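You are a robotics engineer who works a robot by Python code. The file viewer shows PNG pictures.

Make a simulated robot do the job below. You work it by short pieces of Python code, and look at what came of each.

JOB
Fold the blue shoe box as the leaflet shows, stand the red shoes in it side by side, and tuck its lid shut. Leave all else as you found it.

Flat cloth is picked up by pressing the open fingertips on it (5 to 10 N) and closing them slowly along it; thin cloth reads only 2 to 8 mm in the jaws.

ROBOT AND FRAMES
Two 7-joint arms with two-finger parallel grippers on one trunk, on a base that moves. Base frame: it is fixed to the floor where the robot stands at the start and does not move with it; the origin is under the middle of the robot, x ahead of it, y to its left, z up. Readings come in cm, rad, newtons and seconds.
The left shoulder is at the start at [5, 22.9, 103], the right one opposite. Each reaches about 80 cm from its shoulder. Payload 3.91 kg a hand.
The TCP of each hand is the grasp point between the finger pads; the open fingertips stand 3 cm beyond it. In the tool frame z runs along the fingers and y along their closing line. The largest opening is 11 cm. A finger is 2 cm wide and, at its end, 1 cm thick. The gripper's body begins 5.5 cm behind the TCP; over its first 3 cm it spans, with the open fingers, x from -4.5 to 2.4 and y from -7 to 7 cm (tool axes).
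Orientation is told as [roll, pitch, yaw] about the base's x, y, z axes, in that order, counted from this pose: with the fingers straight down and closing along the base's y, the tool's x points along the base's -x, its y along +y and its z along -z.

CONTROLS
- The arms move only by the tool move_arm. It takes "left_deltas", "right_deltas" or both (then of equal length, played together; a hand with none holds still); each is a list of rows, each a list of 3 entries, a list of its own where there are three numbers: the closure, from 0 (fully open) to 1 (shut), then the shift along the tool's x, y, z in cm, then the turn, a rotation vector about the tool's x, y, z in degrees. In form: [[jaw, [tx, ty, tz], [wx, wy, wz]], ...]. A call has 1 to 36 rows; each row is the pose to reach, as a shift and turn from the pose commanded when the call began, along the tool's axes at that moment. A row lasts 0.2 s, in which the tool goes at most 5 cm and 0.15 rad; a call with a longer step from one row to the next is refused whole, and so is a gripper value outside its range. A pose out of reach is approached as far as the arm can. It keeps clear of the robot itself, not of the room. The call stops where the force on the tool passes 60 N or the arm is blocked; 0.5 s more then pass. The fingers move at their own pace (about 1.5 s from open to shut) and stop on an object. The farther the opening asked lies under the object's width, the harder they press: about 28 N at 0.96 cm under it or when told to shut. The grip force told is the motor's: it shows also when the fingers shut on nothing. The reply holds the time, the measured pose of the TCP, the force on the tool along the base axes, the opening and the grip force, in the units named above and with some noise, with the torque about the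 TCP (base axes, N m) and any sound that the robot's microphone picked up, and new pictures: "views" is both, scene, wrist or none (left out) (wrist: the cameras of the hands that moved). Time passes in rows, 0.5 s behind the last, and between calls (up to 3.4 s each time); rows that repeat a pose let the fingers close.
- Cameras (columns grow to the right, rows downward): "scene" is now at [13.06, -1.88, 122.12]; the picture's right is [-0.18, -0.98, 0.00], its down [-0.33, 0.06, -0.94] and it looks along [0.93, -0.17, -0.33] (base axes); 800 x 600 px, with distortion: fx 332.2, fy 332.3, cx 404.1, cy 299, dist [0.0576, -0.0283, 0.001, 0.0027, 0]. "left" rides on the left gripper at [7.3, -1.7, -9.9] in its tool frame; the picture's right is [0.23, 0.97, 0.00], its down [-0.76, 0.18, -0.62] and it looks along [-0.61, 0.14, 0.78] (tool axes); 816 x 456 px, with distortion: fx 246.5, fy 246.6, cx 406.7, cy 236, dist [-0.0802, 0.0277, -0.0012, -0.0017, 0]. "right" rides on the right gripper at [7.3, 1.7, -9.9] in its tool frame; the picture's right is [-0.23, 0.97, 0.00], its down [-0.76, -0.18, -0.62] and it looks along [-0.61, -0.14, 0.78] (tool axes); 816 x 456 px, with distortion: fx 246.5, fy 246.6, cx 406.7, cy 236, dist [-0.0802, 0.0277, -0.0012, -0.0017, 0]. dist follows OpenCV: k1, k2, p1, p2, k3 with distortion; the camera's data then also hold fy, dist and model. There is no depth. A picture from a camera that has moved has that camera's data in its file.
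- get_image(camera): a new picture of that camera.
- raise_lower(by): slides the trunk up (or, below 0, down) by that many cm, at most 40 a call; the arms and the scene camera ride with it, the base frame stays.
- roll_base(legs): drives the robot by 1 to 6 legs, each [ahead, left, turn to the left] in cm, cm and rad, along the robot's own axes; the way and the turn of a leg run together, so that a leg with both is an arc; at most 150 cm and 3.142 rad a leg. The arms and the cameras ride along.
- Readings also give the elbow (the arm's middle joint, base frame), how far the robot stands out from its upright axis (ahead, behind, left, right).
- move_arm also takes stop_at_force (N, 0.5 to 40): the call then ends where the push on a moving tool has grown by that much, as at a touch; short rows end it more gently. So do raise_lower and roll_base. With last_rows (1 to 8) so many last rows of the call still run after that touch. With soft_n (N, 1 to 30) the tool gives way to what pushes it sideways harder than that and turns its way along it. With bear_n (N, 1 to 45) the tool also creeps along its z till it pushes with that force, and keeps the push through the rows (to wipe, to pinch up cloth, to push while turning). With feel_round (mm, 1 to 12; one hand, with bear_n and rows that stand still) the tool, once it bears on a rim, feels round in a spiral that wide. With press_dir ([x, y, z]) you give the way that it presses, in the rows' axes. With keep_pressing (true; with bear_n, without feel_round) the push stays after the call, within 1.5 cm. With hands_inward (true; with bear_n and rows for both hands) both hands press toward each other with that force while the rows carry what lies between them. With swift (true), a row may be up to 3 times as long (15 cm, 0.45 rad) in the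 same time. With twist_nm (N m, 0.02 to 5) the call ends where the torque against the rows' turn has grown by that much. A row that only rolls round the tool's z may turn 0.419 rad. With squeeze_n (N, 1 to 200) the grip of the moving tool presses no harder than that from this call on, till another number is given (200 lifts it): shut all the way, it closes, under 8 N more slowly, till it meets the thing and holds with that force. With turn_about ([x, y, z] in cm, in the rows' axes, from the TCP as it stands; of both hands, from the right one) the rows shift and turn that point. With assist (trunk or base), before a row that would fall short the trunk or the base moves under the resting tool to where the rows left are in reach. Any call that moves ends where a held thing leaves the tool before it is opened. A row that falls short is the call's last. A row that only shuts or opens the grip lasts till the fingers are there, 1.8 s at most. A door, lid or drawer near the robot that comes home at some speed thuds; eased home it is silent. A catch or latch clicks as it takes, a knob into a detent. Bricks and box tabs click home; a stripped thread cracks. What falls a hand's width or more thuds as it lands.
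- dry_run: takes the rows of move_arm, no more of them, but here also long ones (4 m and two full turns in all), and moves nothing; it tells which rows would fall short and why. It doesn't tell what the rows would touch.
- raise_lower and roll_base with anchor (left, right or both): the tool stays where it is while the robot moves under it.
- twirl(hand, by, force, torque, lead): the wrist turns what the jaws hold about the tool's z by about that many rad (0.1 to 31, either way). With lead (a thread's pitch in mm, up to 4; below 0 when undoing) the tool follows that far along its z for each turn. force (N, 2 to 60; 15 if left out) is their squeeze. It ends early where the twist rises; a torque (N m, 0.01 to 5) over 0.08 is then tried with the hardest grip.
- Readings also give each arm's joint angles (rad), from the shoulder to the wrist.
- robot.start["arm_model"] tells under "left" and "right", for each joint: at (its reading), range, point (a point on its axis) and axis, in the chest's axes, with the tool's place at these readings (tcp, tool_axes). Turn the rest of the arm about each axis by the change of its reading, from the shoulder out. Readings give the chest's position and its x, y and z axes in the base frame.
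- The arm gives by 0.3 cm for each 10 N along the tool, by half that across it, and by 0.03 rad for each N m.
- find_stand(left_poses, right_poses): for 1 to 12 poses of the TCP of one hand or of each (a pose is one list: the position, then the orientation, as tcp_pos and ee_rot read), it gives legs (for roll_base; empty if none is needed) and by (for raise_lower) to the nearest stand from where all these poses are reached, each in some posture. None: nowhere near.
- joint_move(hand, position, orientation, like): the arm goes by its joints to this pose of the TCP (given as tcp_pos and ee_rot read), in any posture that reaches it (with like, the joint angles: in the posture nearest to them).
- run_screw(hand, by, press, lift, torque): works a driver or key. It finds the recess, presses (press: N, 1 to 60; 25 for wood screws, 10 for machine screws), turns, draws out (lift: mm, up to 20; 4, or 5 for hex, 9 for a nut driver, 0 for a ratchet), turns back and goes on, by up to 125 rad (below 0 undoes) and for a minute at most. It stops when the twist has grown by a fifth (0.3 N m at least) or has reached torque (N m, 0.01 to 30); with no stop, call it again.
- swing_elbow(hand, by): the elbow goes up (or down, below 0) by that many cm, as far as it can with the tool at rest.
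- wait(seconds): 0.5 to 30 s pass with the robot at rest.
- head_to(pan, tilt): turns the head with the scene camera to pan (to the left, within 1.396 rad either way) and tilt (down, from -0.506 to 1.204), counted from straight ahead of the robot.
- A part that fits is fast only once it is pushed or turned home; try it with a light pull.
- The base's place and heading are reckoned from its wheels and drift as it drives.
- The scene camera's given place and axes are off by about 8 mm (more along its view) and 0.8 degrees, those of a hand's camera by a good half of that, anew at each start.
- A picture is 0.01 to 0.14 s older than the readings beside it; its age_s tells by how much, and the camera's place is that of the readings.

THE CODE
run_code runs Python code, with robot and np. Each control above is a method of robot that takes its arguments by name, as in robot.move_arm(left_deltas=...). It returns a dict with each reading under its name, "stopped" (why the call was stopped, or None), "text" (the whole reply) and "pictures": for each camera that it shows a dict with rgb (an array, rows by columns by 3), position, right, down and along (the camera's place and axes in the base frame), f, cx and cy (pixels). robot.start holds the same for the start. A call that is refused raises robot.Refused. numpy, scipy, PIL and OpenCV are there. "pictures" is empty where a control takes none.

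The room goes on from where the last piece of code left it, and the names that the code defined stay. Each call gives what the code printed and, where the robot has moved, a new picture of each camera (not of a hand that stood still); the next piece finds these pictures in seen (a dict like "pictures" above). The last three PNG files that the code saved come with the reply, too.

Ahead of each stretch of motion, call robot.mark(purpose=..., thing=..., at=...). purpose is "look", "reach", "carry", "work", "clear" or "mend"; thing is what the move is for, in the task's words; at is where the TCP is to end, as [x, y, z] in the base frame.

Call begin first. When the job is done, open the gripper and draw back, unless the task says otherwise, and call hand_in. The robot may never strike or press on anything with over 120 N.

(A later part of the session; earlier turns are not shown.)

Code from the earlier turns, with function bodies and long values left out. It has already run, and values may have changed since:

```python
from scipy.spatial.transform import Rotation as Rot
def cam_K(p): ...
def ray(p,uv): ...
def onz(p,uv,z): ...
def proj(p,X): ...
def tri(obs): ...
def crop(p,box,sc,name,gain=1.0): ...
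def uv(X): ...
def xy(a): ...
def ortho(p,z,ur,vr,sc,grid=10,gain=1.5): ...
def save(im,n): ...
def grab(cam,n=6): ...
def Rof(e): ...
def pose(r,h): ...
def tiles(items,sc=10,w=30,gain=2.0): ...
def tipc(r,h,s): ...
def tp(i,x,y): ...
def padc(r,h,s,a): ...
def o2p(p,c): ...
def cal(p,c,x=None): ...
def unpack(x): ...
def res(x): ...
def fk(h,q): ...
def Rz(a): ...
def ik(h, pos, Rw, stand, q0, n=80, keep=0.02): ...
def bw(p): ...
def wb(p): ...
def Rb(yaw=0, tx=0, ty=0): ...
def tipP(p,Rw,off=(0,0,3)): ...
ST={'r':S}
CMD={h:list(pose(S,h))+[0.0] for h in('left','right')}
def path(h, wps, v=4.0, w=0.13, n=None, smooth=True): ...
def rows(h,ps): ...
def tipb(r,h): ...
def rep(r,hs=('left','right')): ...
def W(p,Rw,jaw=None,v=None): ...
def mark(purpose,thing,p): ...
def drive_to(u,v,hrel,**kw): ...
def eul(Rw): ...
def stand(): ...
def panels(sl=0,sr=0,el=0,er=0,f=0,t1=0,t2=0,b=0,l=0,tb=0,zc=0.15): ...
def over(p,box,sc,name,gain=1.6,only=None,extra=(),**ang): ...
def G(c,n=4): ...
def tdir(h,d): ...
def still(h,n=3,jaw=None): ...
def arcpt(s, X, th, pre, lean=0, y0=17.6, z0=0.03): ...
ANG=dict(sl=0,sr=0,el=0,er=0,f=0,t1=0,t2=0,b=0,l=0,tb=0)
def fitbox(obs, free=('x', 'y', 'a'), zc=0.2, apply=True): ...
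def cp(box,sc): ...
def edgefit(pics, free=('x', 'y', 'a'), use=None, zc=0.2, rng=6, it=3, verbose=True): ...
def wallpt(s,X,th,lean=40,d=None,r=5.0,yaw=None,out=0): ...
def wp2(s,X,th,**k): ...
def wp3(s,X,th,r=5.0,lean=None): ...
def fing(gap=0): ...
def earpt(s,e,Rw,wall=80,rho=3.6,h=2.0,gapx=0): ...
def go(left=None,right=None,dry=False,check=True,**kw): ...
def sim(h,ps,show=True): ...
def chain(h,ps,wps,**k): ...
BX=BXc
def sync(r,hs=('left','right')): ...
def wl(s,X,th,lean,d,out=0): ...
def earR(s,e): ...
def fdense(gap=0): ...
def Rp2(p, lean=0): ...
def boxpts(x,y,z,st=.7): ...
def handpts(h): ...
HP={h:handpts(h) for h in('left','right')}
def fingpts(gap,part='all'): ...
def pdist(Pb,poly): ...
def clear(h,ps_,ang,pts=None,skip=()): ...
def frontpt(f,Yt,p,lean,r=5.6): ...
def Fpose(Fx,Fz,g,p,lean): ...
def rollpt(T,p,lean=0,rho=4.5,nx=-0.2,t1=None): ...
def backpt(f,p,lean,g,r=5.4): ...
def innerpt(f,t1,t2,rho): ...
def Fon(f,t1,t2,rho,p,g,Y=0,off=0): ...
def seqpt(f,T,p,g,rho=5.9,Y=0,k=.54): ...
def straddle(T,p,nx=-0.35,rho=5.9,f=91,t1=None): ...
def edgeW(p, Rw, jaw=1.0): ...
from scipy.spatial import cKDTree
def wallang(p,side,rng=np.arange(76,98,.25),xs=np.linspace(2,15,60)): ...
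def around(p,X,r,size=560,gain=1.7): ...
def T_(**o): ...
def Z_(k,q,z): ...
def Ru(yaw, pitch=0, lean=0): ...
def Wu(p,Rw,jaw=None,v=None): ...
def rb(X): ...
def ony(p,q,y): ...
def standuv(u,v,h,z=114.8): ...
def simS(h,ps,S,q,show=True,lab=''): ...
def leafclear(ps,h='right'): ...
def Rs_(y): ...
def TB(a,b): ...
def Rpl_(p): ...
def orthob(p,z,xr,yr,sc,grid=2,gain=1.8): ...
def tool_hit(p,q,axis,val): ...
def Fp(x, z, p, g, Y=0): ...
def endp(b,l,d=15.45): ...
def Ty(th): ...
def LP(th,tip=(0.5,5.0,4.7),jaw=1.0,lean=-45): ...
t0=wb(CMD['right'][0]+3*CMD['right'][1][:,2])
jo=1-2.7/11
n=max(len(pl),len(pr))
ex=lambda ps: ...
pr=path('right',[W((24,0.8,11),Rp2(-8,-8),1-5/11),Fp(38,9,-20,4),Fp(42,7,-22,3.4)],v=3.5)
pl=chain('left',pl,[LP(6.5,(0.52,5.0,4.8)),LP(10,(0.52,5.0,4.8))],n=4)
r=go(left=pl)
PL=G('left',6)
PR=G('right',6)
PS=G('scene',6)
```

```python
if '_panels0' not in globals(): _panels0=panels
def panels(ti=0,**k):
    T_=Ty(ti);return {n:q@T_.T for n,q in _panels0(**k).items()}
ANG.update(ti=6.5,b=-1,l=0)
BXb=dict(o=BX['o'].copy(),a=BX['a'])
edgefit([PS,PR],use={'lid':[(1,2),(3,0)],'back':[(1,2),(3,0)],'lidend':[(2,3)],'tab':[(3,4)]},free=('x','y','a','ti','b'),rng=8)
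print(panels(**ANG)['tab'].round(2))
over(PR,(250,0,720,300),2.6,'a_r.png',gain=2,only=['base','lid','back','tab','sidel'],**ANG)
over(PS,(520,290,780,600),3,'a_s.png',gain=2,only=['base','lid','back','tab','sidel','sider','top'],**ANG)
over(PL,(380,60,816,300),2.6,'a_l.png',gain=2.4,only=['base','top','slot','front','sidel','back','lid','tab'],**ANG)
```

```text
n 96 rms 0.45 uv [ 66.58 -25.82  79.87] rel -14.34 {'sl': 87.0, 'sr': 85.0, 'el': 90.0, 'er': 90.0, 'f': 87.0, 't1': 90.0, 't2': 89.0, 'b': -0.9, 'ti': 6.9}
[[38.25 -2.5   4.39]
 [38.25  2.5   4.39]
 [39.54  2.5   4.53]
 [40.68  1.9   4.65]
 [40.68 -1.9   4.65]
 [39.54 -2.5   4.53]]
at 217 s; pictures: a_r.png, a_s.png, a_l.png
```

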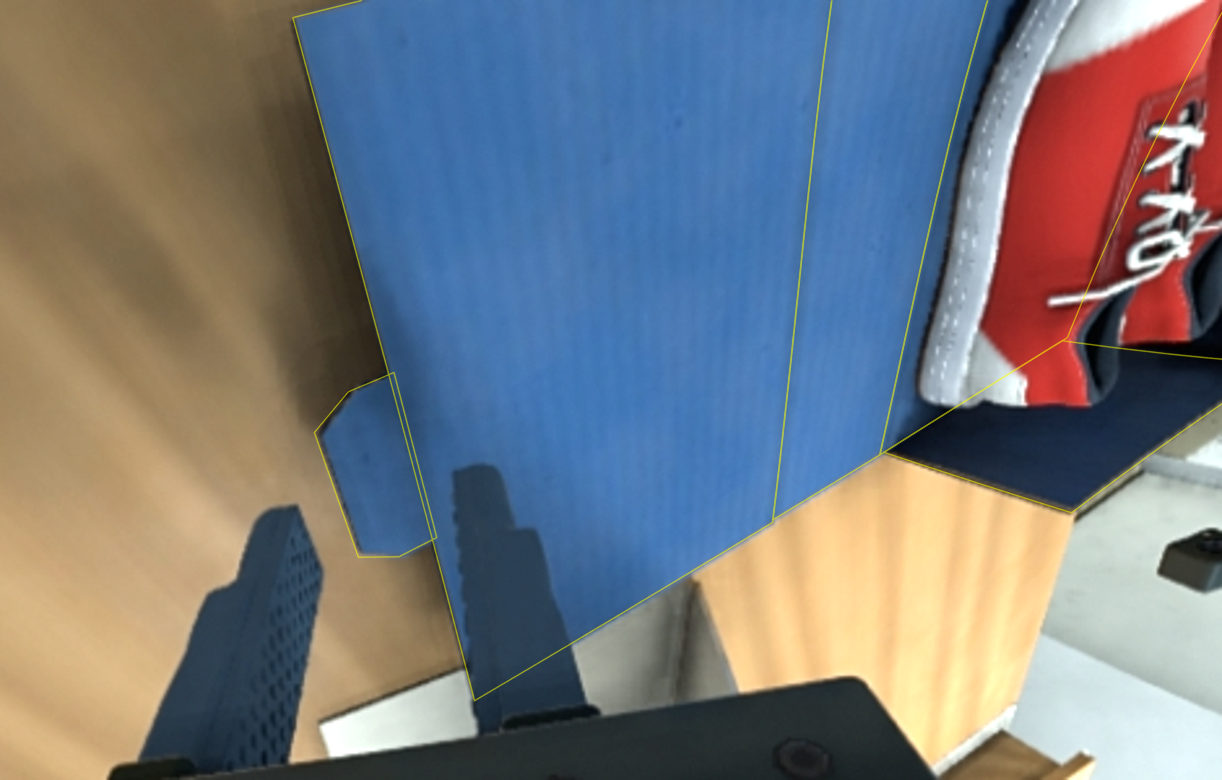

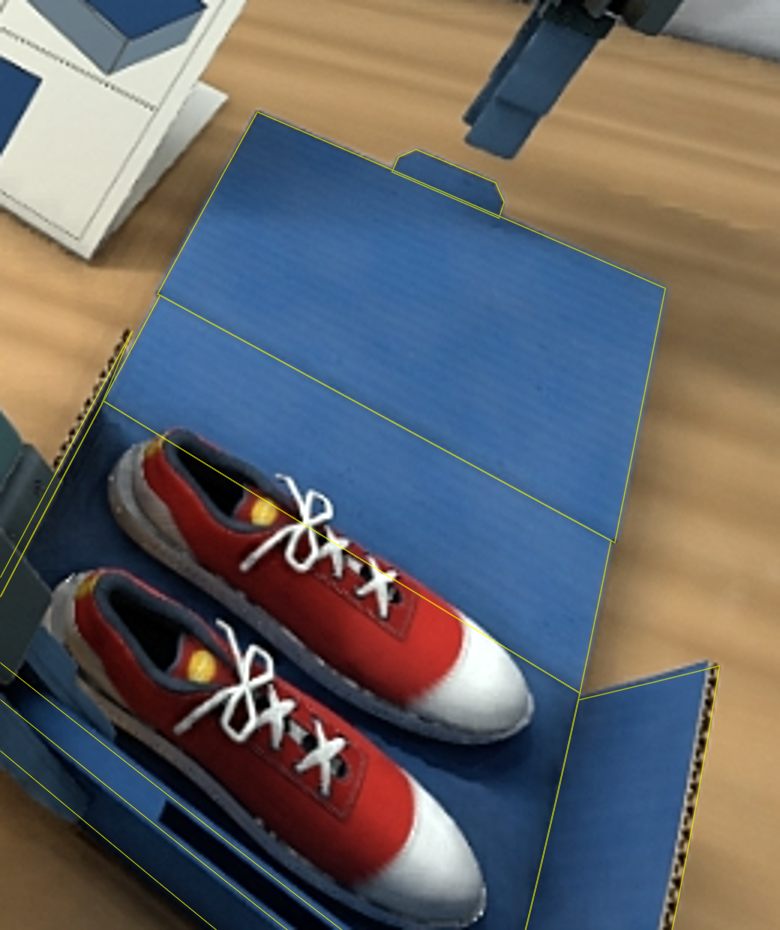

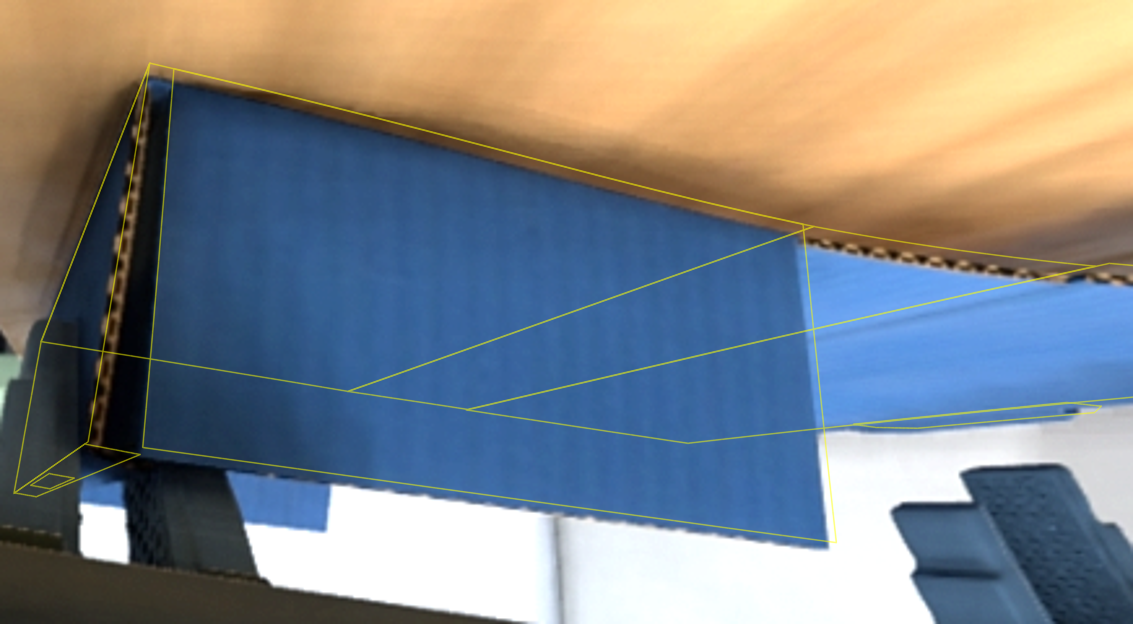

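```python
sync(ST['r'],['right'])
H=np.array([38.25,4.39]);dv=lambda a:np.array([np.cos(np.radians(a)),np.sin(np.radians(a))])
f22=-dv(68);c22=dv(-22)
Fa=H+2.42*dv(6)+0.25*c22+1.2*f22
pr=path('right',[Fp(*(Fa-1.8*f22+.1*c22),-22,3.4),Fp(*Fa,-22,3.4)],v=1.3)
mark('reach','lid tab of the blue shoe box',pr[-1][0])
r=go(right=pr)
PR=G('right',6)
over(PR,(300,120,500,300),5,'a_r.png',gain=2.2,only=['lid','tab'],**ANG)
pr_,Rr_=pose(r,'right');print('F tip',wb(pr_+Rr_@[0,-r['right_finger_gap']/2,3]).round(2),Fa.round(2))
```

```text
t 218.3 stopped: None []
  right tip [38.73  0.05  3.89] F [-0.7  0.4  0.3] gap 3.36 0.0 elb [ 84. -43. 112.] q [ 1.47  0.78 -1.88  0.61  2.03 -1.64 -1.08]
F tip [40.29  0.06  3.26] [40.44  3.44]
at 218 s; pictures: scene, right, a_r.png
```

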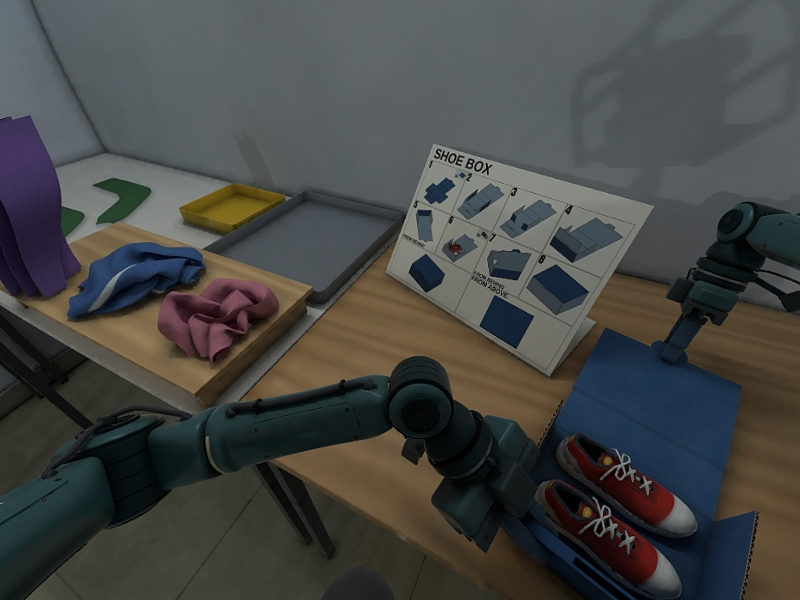

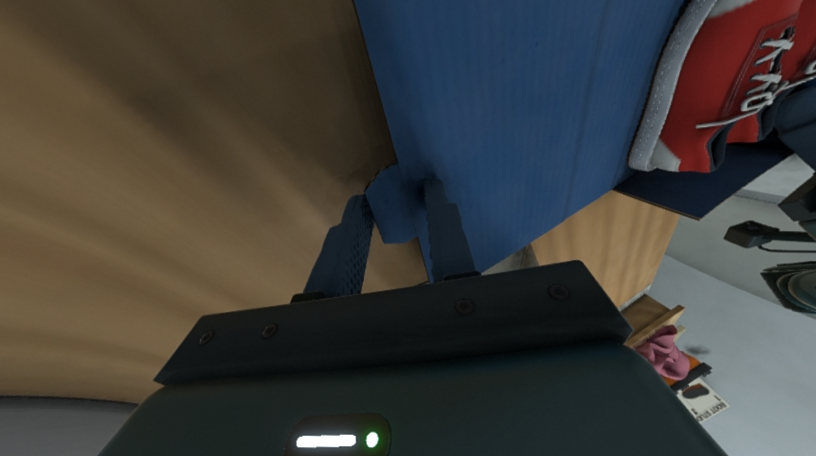

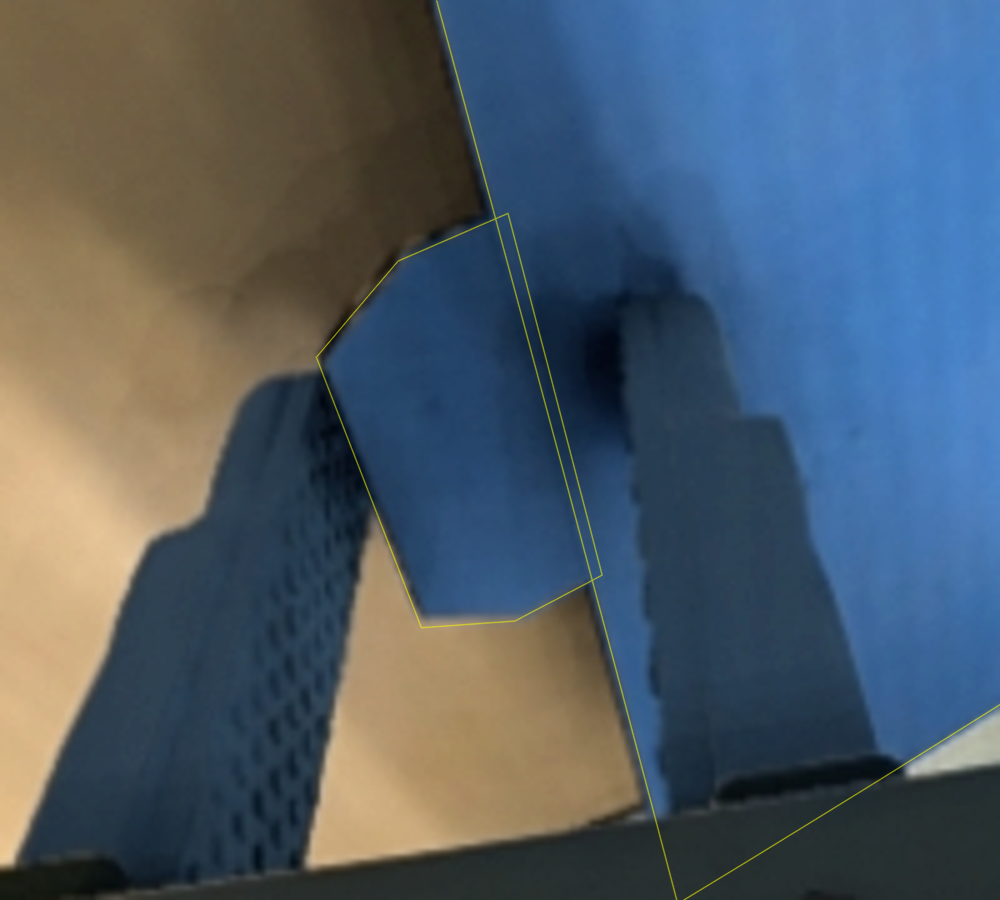

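```python
sync(ST['r'],['right'])
def hookp(a,h=1.25,bias=1.0):
    t=(a-6)/62;Hh=H+bias*t*np.array([-0.2,0.3])
    F=Hh+2.35*dv(a)+0.15*dv(a-90)+h*f22;g=(h*np.sin(np.radians(68-a))+.3)/np.cos(np.radians(68-a))
    return Fp(*F,-22,g)
pr=[hookp(a) for a in(8,14,22,31,41,52,62,68)]
for p in pr: print(wb(p[0]+3*p[1][:,2]).round(2),round(11*(1-p[2]),2))
pr+=[(pr[-1][0],pr[-1][1],1.0)]*2
mark('work','lid tab of the blue shoe box',pr[-1][0])
r=go(right=pr)
PR=G('right',6);PS=G('scene',6);PL=G('left',6)
ANG.update(tb=60)
over(PR,(300,120,500,300),5,'a_r.png',gain=2.2,only=['lid','tab'],**ANG)
over(PL,(640,130,816,300),5,'a_l.png',gain=2.2,only=['lid','tab','back'],**ANG)
```

```text
[38.84  0.    3.94] 2.77
[39.04 -0.    4.11] 2.23
[39.16  0.    4.37] 1.73
[39.18  0.    4.68] 1.32
[39.09 -0.    5.01] 0.97
[38.89 -0.    5.34] 0.67
[38.64  0.    5.59] 0.43
[38.46  0.    5.71] 0.3
t 220.3 stopped: stopped in row 8 (right hand): the held thing left the tool; the commanded pose is now the measured one []
  right tip [39.04 -0.09  5.66] F [ 0.7  0.1 -0.2] gap 0.38 1.8 elb [ 84. -44. 113.] q [ 1.52  0.78 -1.92  0.62  2.05 -1.66 -1.07]
at 220 s; pictures: scene, right, a_r.png, a_l.png
```

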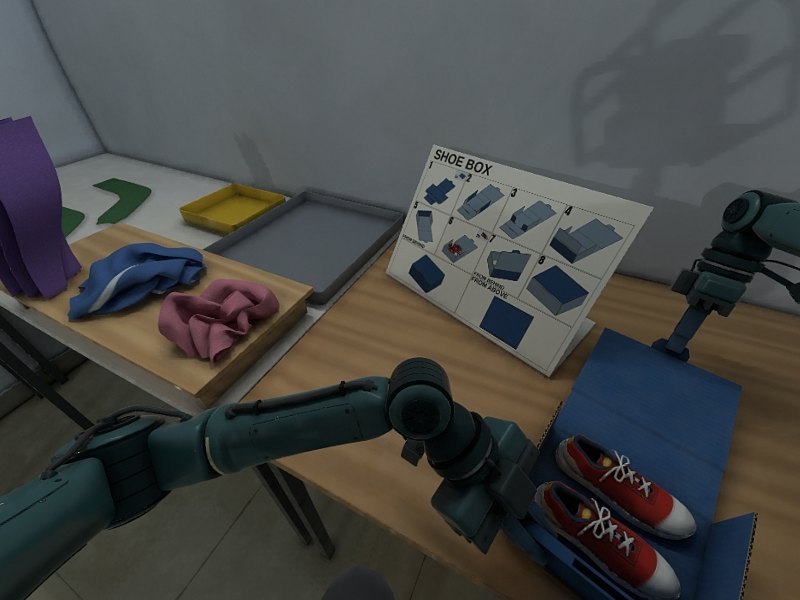

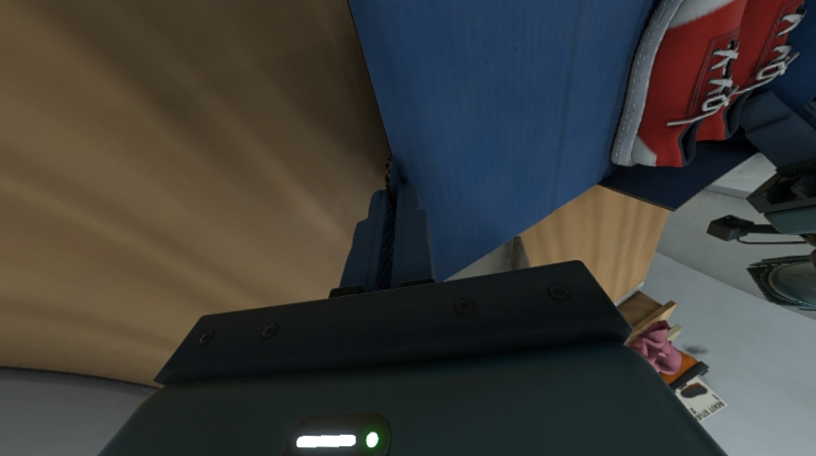

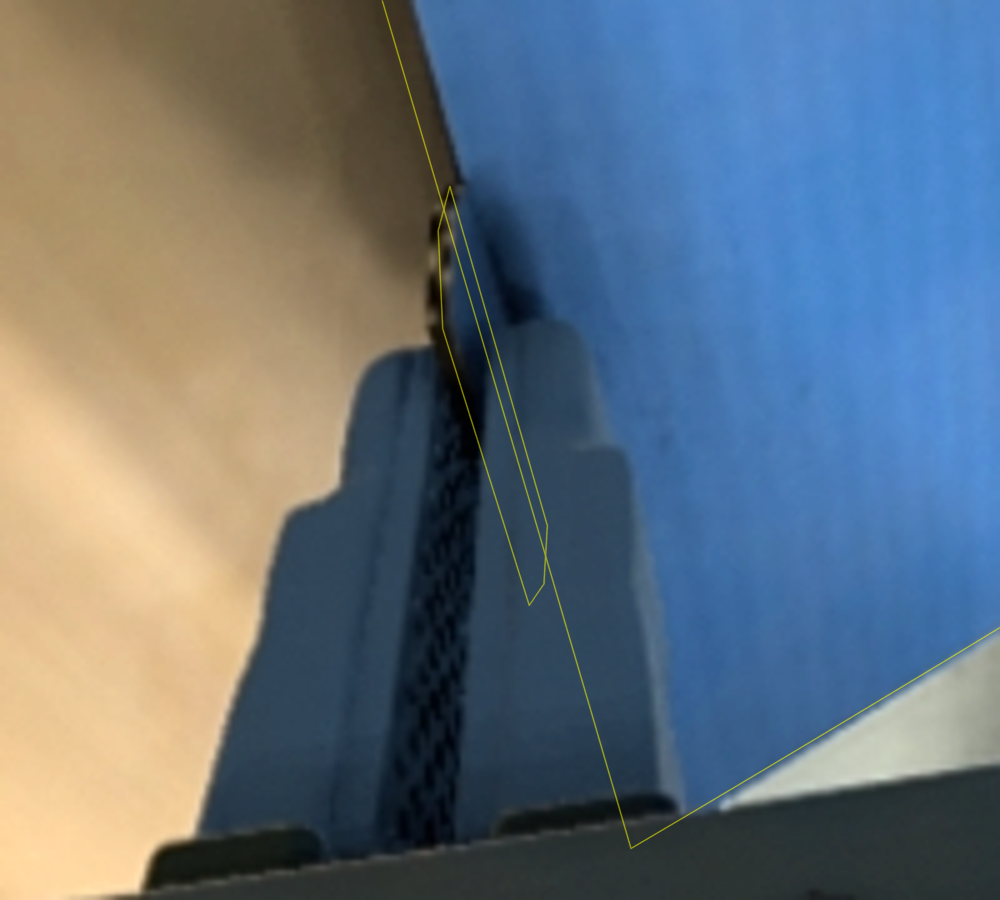

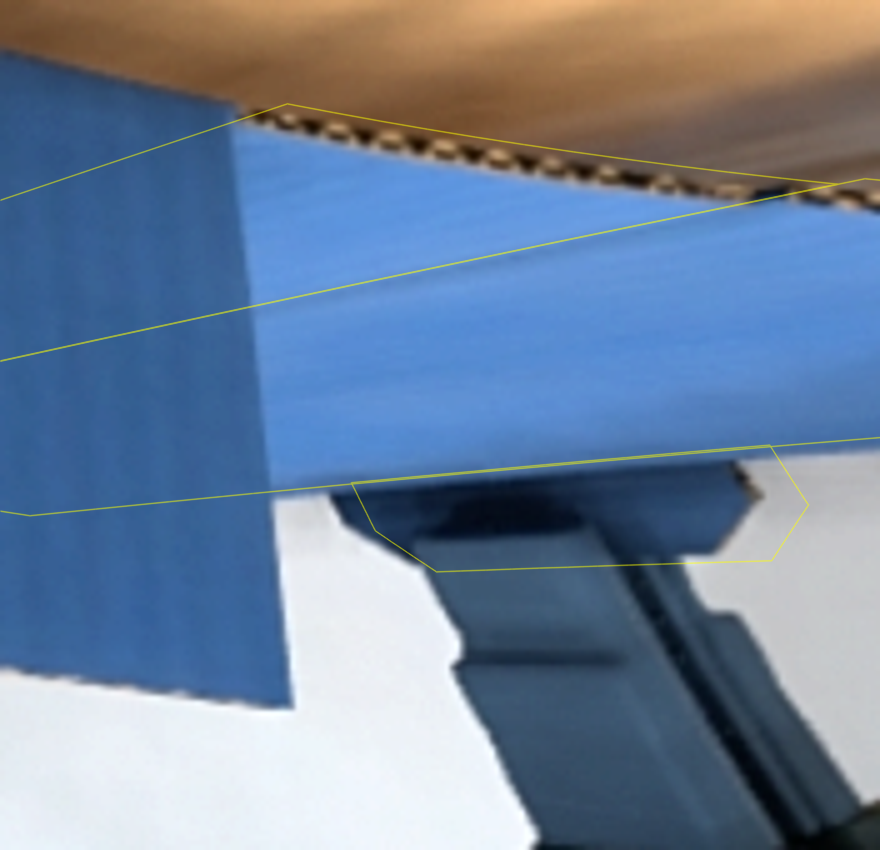

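```python
def onY(p,q,Y):
    d=ray(p,q)[0];o=wb(p['position']);d=wb(p['position']+d)-o;return (o+d*(Y-o[1])/d[1]).round(2)
c_=cp((300,120),5)
for q,Y in(((462,185),-2.5),((437,225),-2.5),((440,335),-1.9)): print(onY(PR,c_(*q),Y))
edgefit([PS,PR],use={'lid':[(1,2),(3,0)],'back':[(1,2),(3,0)],'lidend':[(2,3)]},free=('x','y','a','b','l'),rng=8)
c_=cp((640,130),5)
for q,Y in(((735,462),2.5),((762,495),2.5),((718,553),1.9),((583,525),1),((415,538),-1)): print('L',onY(PL,c_(*q),Y))
pr_,Rr_=pose(ST['r'],'right');print('tip',wb(pr_+3*Rr_[:,2]).round(2),panels(**ANG)['tab'][0].round(2))
crop(PR,(370,145,415,215),14,'a_r.png',3.2)
```

```text
[38.13 -2.5   4.51]
[38.74 -2.5   5.42]
[39.31 -1.9   6.76]
n 86 rms 0.45 uv [ 66.4  -25.72  79.87] rel -14.45 {'sl': 87.0, 'sr': 85.0, 'el': 90.0, 'er': 90.0, 'f': 87.0, 't1': 90.0, 't2': 89.0, 'b': -2.4, 'l': 2.8, 'tb': 60.0, 'ti': 6.9}
L [37.73  2.5   4.75]
L [38.15  2.5   5.4 ]
L [38.42  1.9   6.5 ]
L [37.53  1.    5.84]
L [37.27 -1.    5.94]
tip [39.25 -0.07  5.66] [38.22 -2.5   4.58]
at 220 s; pictures: a_r.png
```

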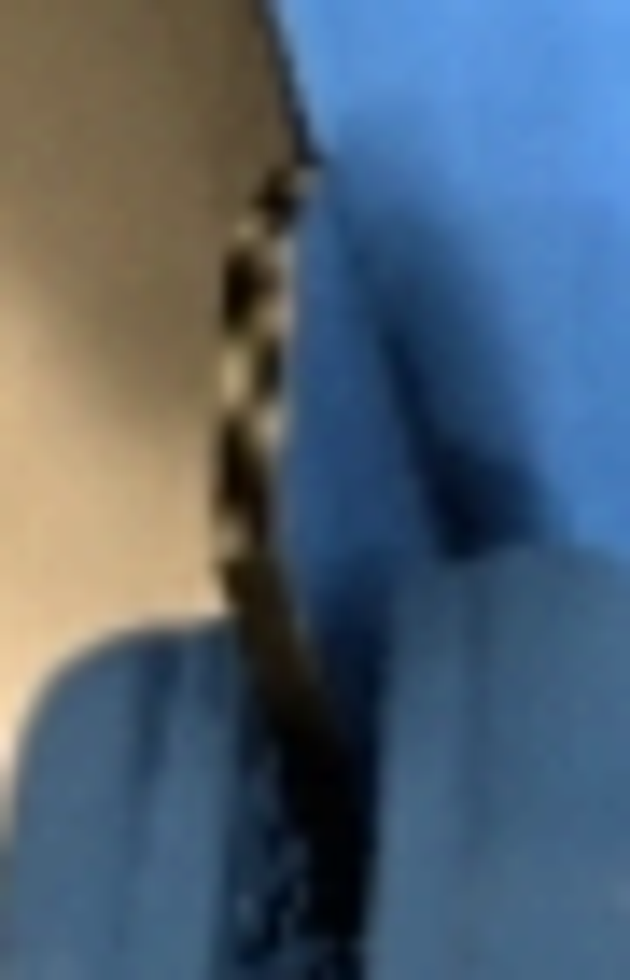

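```python
sync(ST['r'],['right'])
def tabp(p,Hc,rho=1.35,jaw=1.0):
    t=np.array(Hc)+rho*dv(90+p);return W((t[0],0,t[1]),Rp2(p,0),jaw)
pr=[tabp(-22,(38.35,4.45))]
pr=chain('right',pr,[tabp(-10,(38.2,4.2)),tabp(5,(38.05,3.9)),tabp(25,(38.0,3.7))],w=0.14)
mark('work','lid tab of the blue shoe box',tabp(60,(38,3.5))[0])
r=go(right=pr)
print(wb(CMD['right'][0]+3*CMD['right'][1][:,2]).round(2),r['right_moment'])
PR=G('right',6);PS=G('scene',6);PL=G('left',6)
edgefit([PS,PR],use={'lid':[(1,2),(3,0)],'back':[(1,2),(3,0)],'lidend':[(2,3)]},free=('b','l'),rng=14)
ANG['tb']=115-ANG['ti']-ANG['b']-ANG['l'];print(panels(**ANG)['tab'].round(2))
over(PR,(300,120,500,300),5,'a_r.png',gain=2.2,only=['lid','tab'],**ANG)
over(PL,(640,130,816,300),5,'a_l.png',gain=2.2,only=['lid','tab','back'],**ANG)
```

```text
t 222.4 stopped: None []
  right tip [37.71  0.02  5.  ] F [ 6.8 -0.3  0.4] gap 0.21 27.8 elb [ 77. -55. 116.] q [ 1.75  1.22 -2.11  1.79  1.07 -1.11 -0.1 ]
[37.43  0.    4.92] [-0.02, -0.26, -0.1]
n 68 rms 1.45 uv [ 66.4  -25.72  79.87] rel -14.45 {'sl': 87.0, 'sr': 85.0, 'el': 90.0, 'er': 90.0, 'f': 87.0, 't1': 90.0, 't2': 89.0, 'b': -8.2, 'l': 7.0, 'tb': 60.0, 'ti': 6.9}
[[38.29 -2.5   3.42]
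 [38.29  2.5   3.42]
 [37.74  2.5   4.6 ]
 [37.25  1.9   5.64]
 [37.25 -1.9   5.64]
 [37.74 -2.5   4.6 ]]
at 222 s; pictures: scene, right, a_r.png, a_l.png
```

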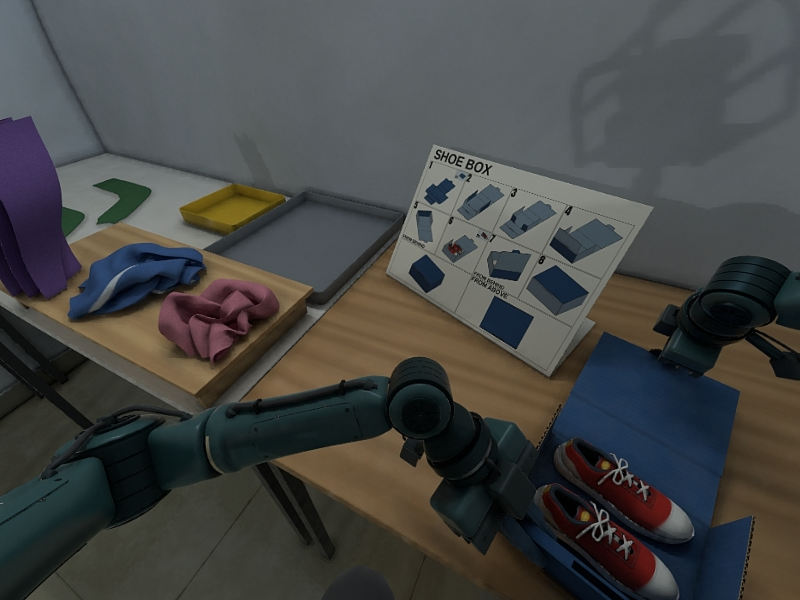

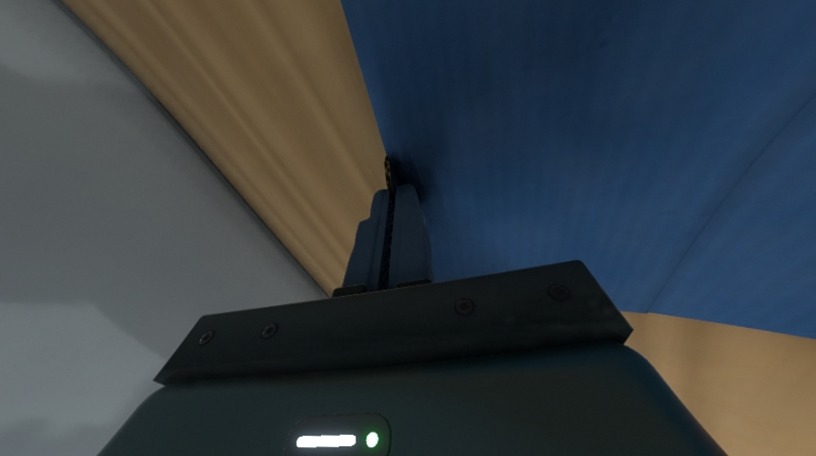

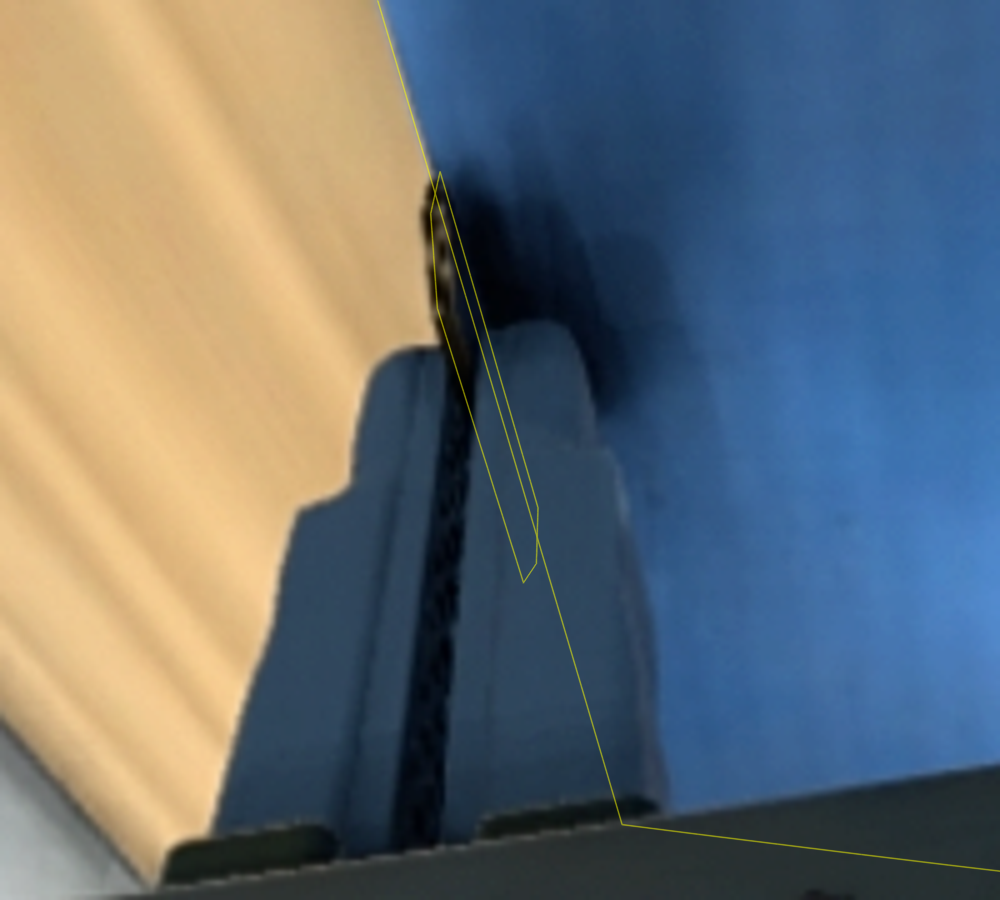

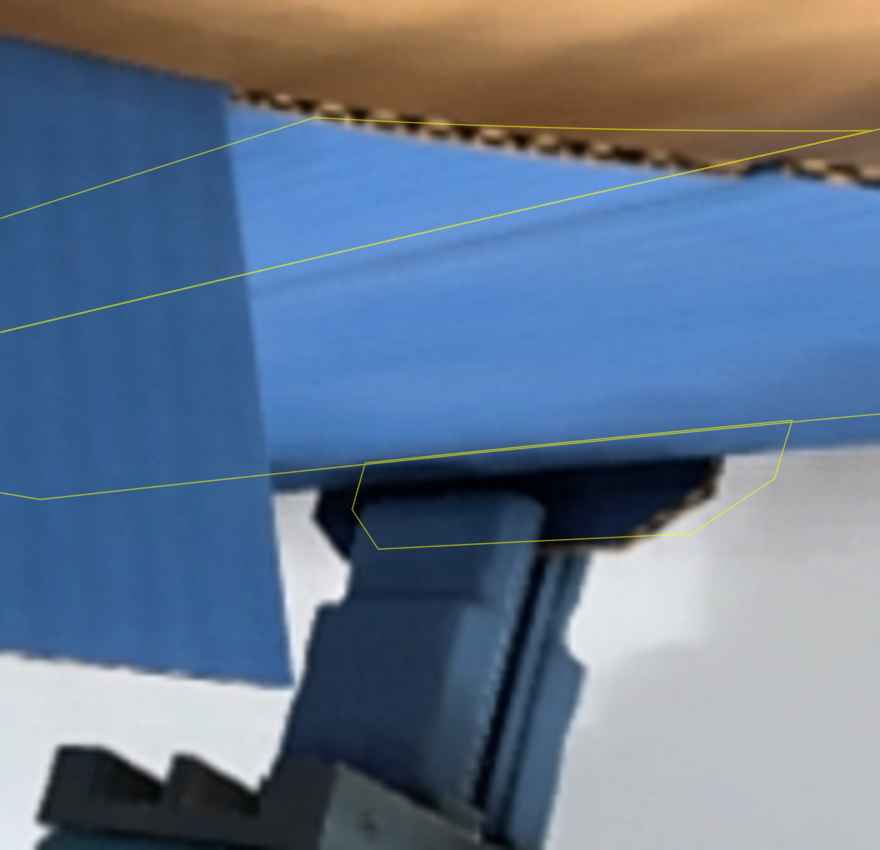

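```python
pr=path('right',[tabp(40,(38.12,3.7)),tabp(56,(38.15,3.6))],w=0.14)
print([clear('right',p,{}) for p in pr])
mark('work','lid tab of the blue shoe box',pr[-1][0])
r=go(right=pr)
print(wb(CMD['right'][0]+3*CMD['right'][1][:,2]).round(2),r['right_moment'],r['right_ee_rot'])
PR=G('right',6);PS=G('scene',6);PL=G('left',6)
over(PR,(300,120,500,300),5,'a_r.png',gain=2.8,only=['lid'],**ANG)
crop(PL,(600,130,816,330),4.5,'a_l.png',2.2)
```

```text
[('lid', 5.7), ('lid', 4.2), ('lid', 2.6), ('lid', 1.0)]
t 223.6 stopped: None []
  right tip [37.09 -0.12  4.41] F [ 5.7 -0.5  0.8] gap 0.2 28.2 elb [ 78. -55. 113.] q [ 1.51  1.2  -2.14  2.01  0.23 -1.32  0.49]
[37.03 -0.    4.35] [-0.11, 0.02, -0.19] [-0.979, 0.003, 1.741]
at 224 s; pictures: scene, right, a_r.png, a_l.png
```

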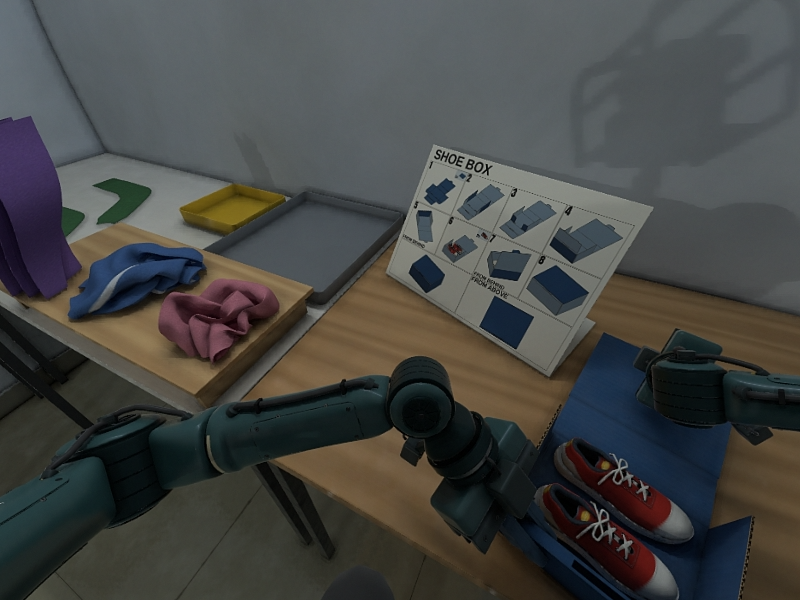

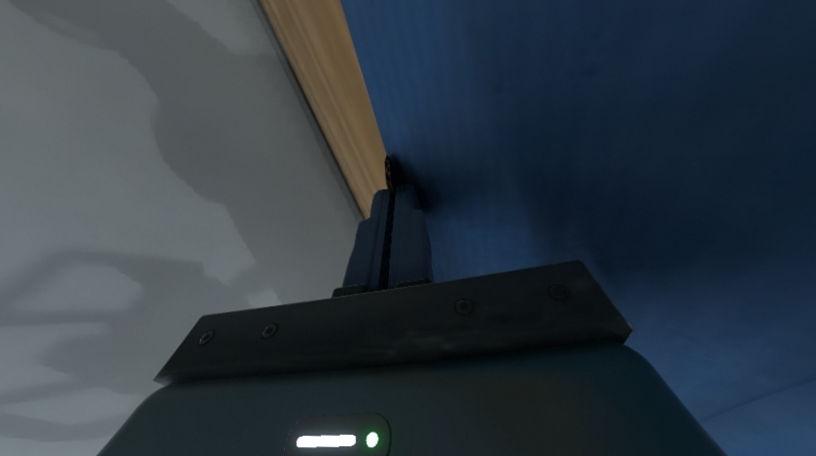

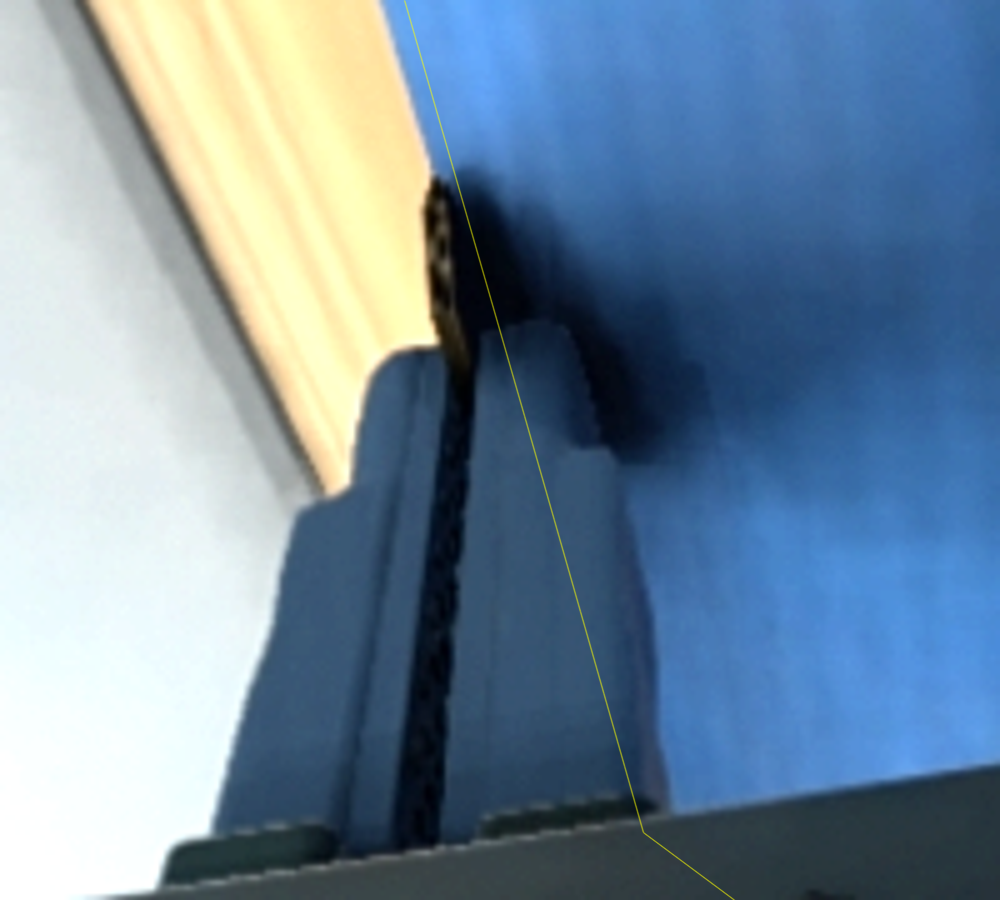

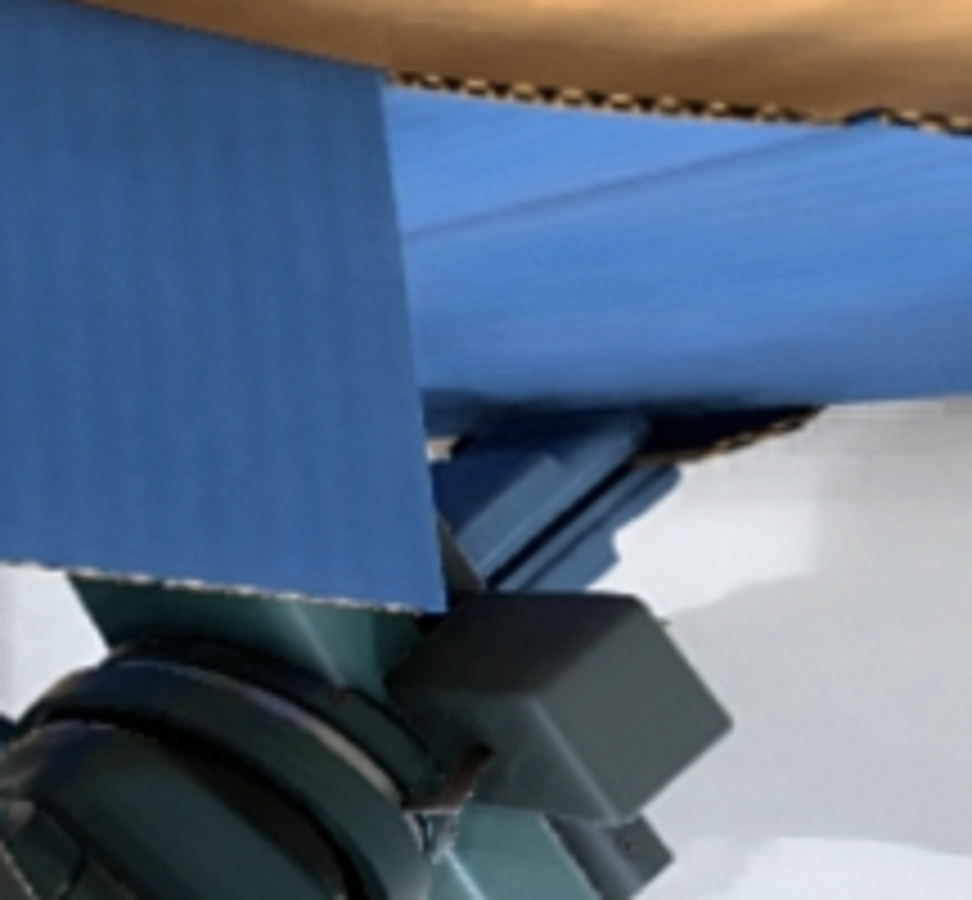

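```python
def Ft(p,g,Hc,rho=1.35,off=.13):
    t=np.array(Hc)+rho*dv(90+p)+off*dv(p);return Fp(t[0],t[1],p,g)
pr=path('right',[tabp(35,(38.25,3.7)),tabp(22,(38.25,3.7)),Ft(8,1.6,(38.3,3.7),off=.2),Ft(-8,4.0,(38.4,3.7),off=.25),Fp(39.0,4.2,-20,6),Fp(38.05,1.6,-20,6)],w=0.14,v=1.5)
for p in pr: print(wb(p[0]+p[1]@[0,-5.5*(1-p[2]),3]).round(2),round(11*(1-p[2]),1))
mark('reach','lid of the blue shoe box',pr[-1][0])
r=go(right=pr)
PR=G('right',6);PS=G('scene',6);PL=G('left',6)
ANG.update(b=-4,l=3,tb=75)
edgefit([PS,PR],use={'lid':[(1,2),(3,0)],'back':[(1,2),(3,0)],'lidend':[(2,3)]},free=('b','l','ti'),rng=10)
print(panels(**ANG)['tab'].round(2))
over(PR,(260,100,500,300),5,'a_r.png',gain=2.2,only=['lid','tab'],**ANG)
over(PL,(640,130,816,300),5,'a_l.png',gain=2.2,only=['lid','tab','back'],**ANG)
```

```text
[37.2   0.    4.55] 0.0
[37.36  0.    4.71] 0.0
[37.51  0.    4.83] 0.0
[37.71 -0.    4.93] 0.0
[37.93 -0.    5.01] 0.4
[38.24 -0.    5.06] 1.3
[38.51  0.    5.1 ] 2.3
[38.76 -0.    5.09] 3.5
[38.92  0.    4.8 ] 4.7
[39.    0.    4.23] 5.9
[38.7   0.    3.36] 6.0
[38.05 -0.    1.6 ] 6.0
t 226.4 stopped: None []
  right tip [35.44  0.16  2.88] F [ 8.5 -1.6 -1. ] gap 6.12 4.2 elb [ 82. -48. 113.] q [ 1.51  0.96 -1.9   1.02  1.98 -1.49 -0.86]
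n 71 rms 0.59 uv [ 66.4  -25.72  79.87] rel -14.45 {'sl': 87.0, 'sr': 85.0, 'el': 90.0, 'er': 90.0, 'f': 87.0, 't1': 90.0, 't2': 89.0, 'b': -1.5, 'l': -5.6, 'tb': 75.0, 'ti': 4.7}
[[38.41 -2.5   1.21]
 [38.41  2.5   1.21]
 [38.8   2.5   2.45]
 [39.14  1.9   3.54]
 [39.14 -1.9   3.54]
 [38.8  -2.5   2.45]]
at 227 s; pictures: scene, right, a_r.png, a_l.png
```

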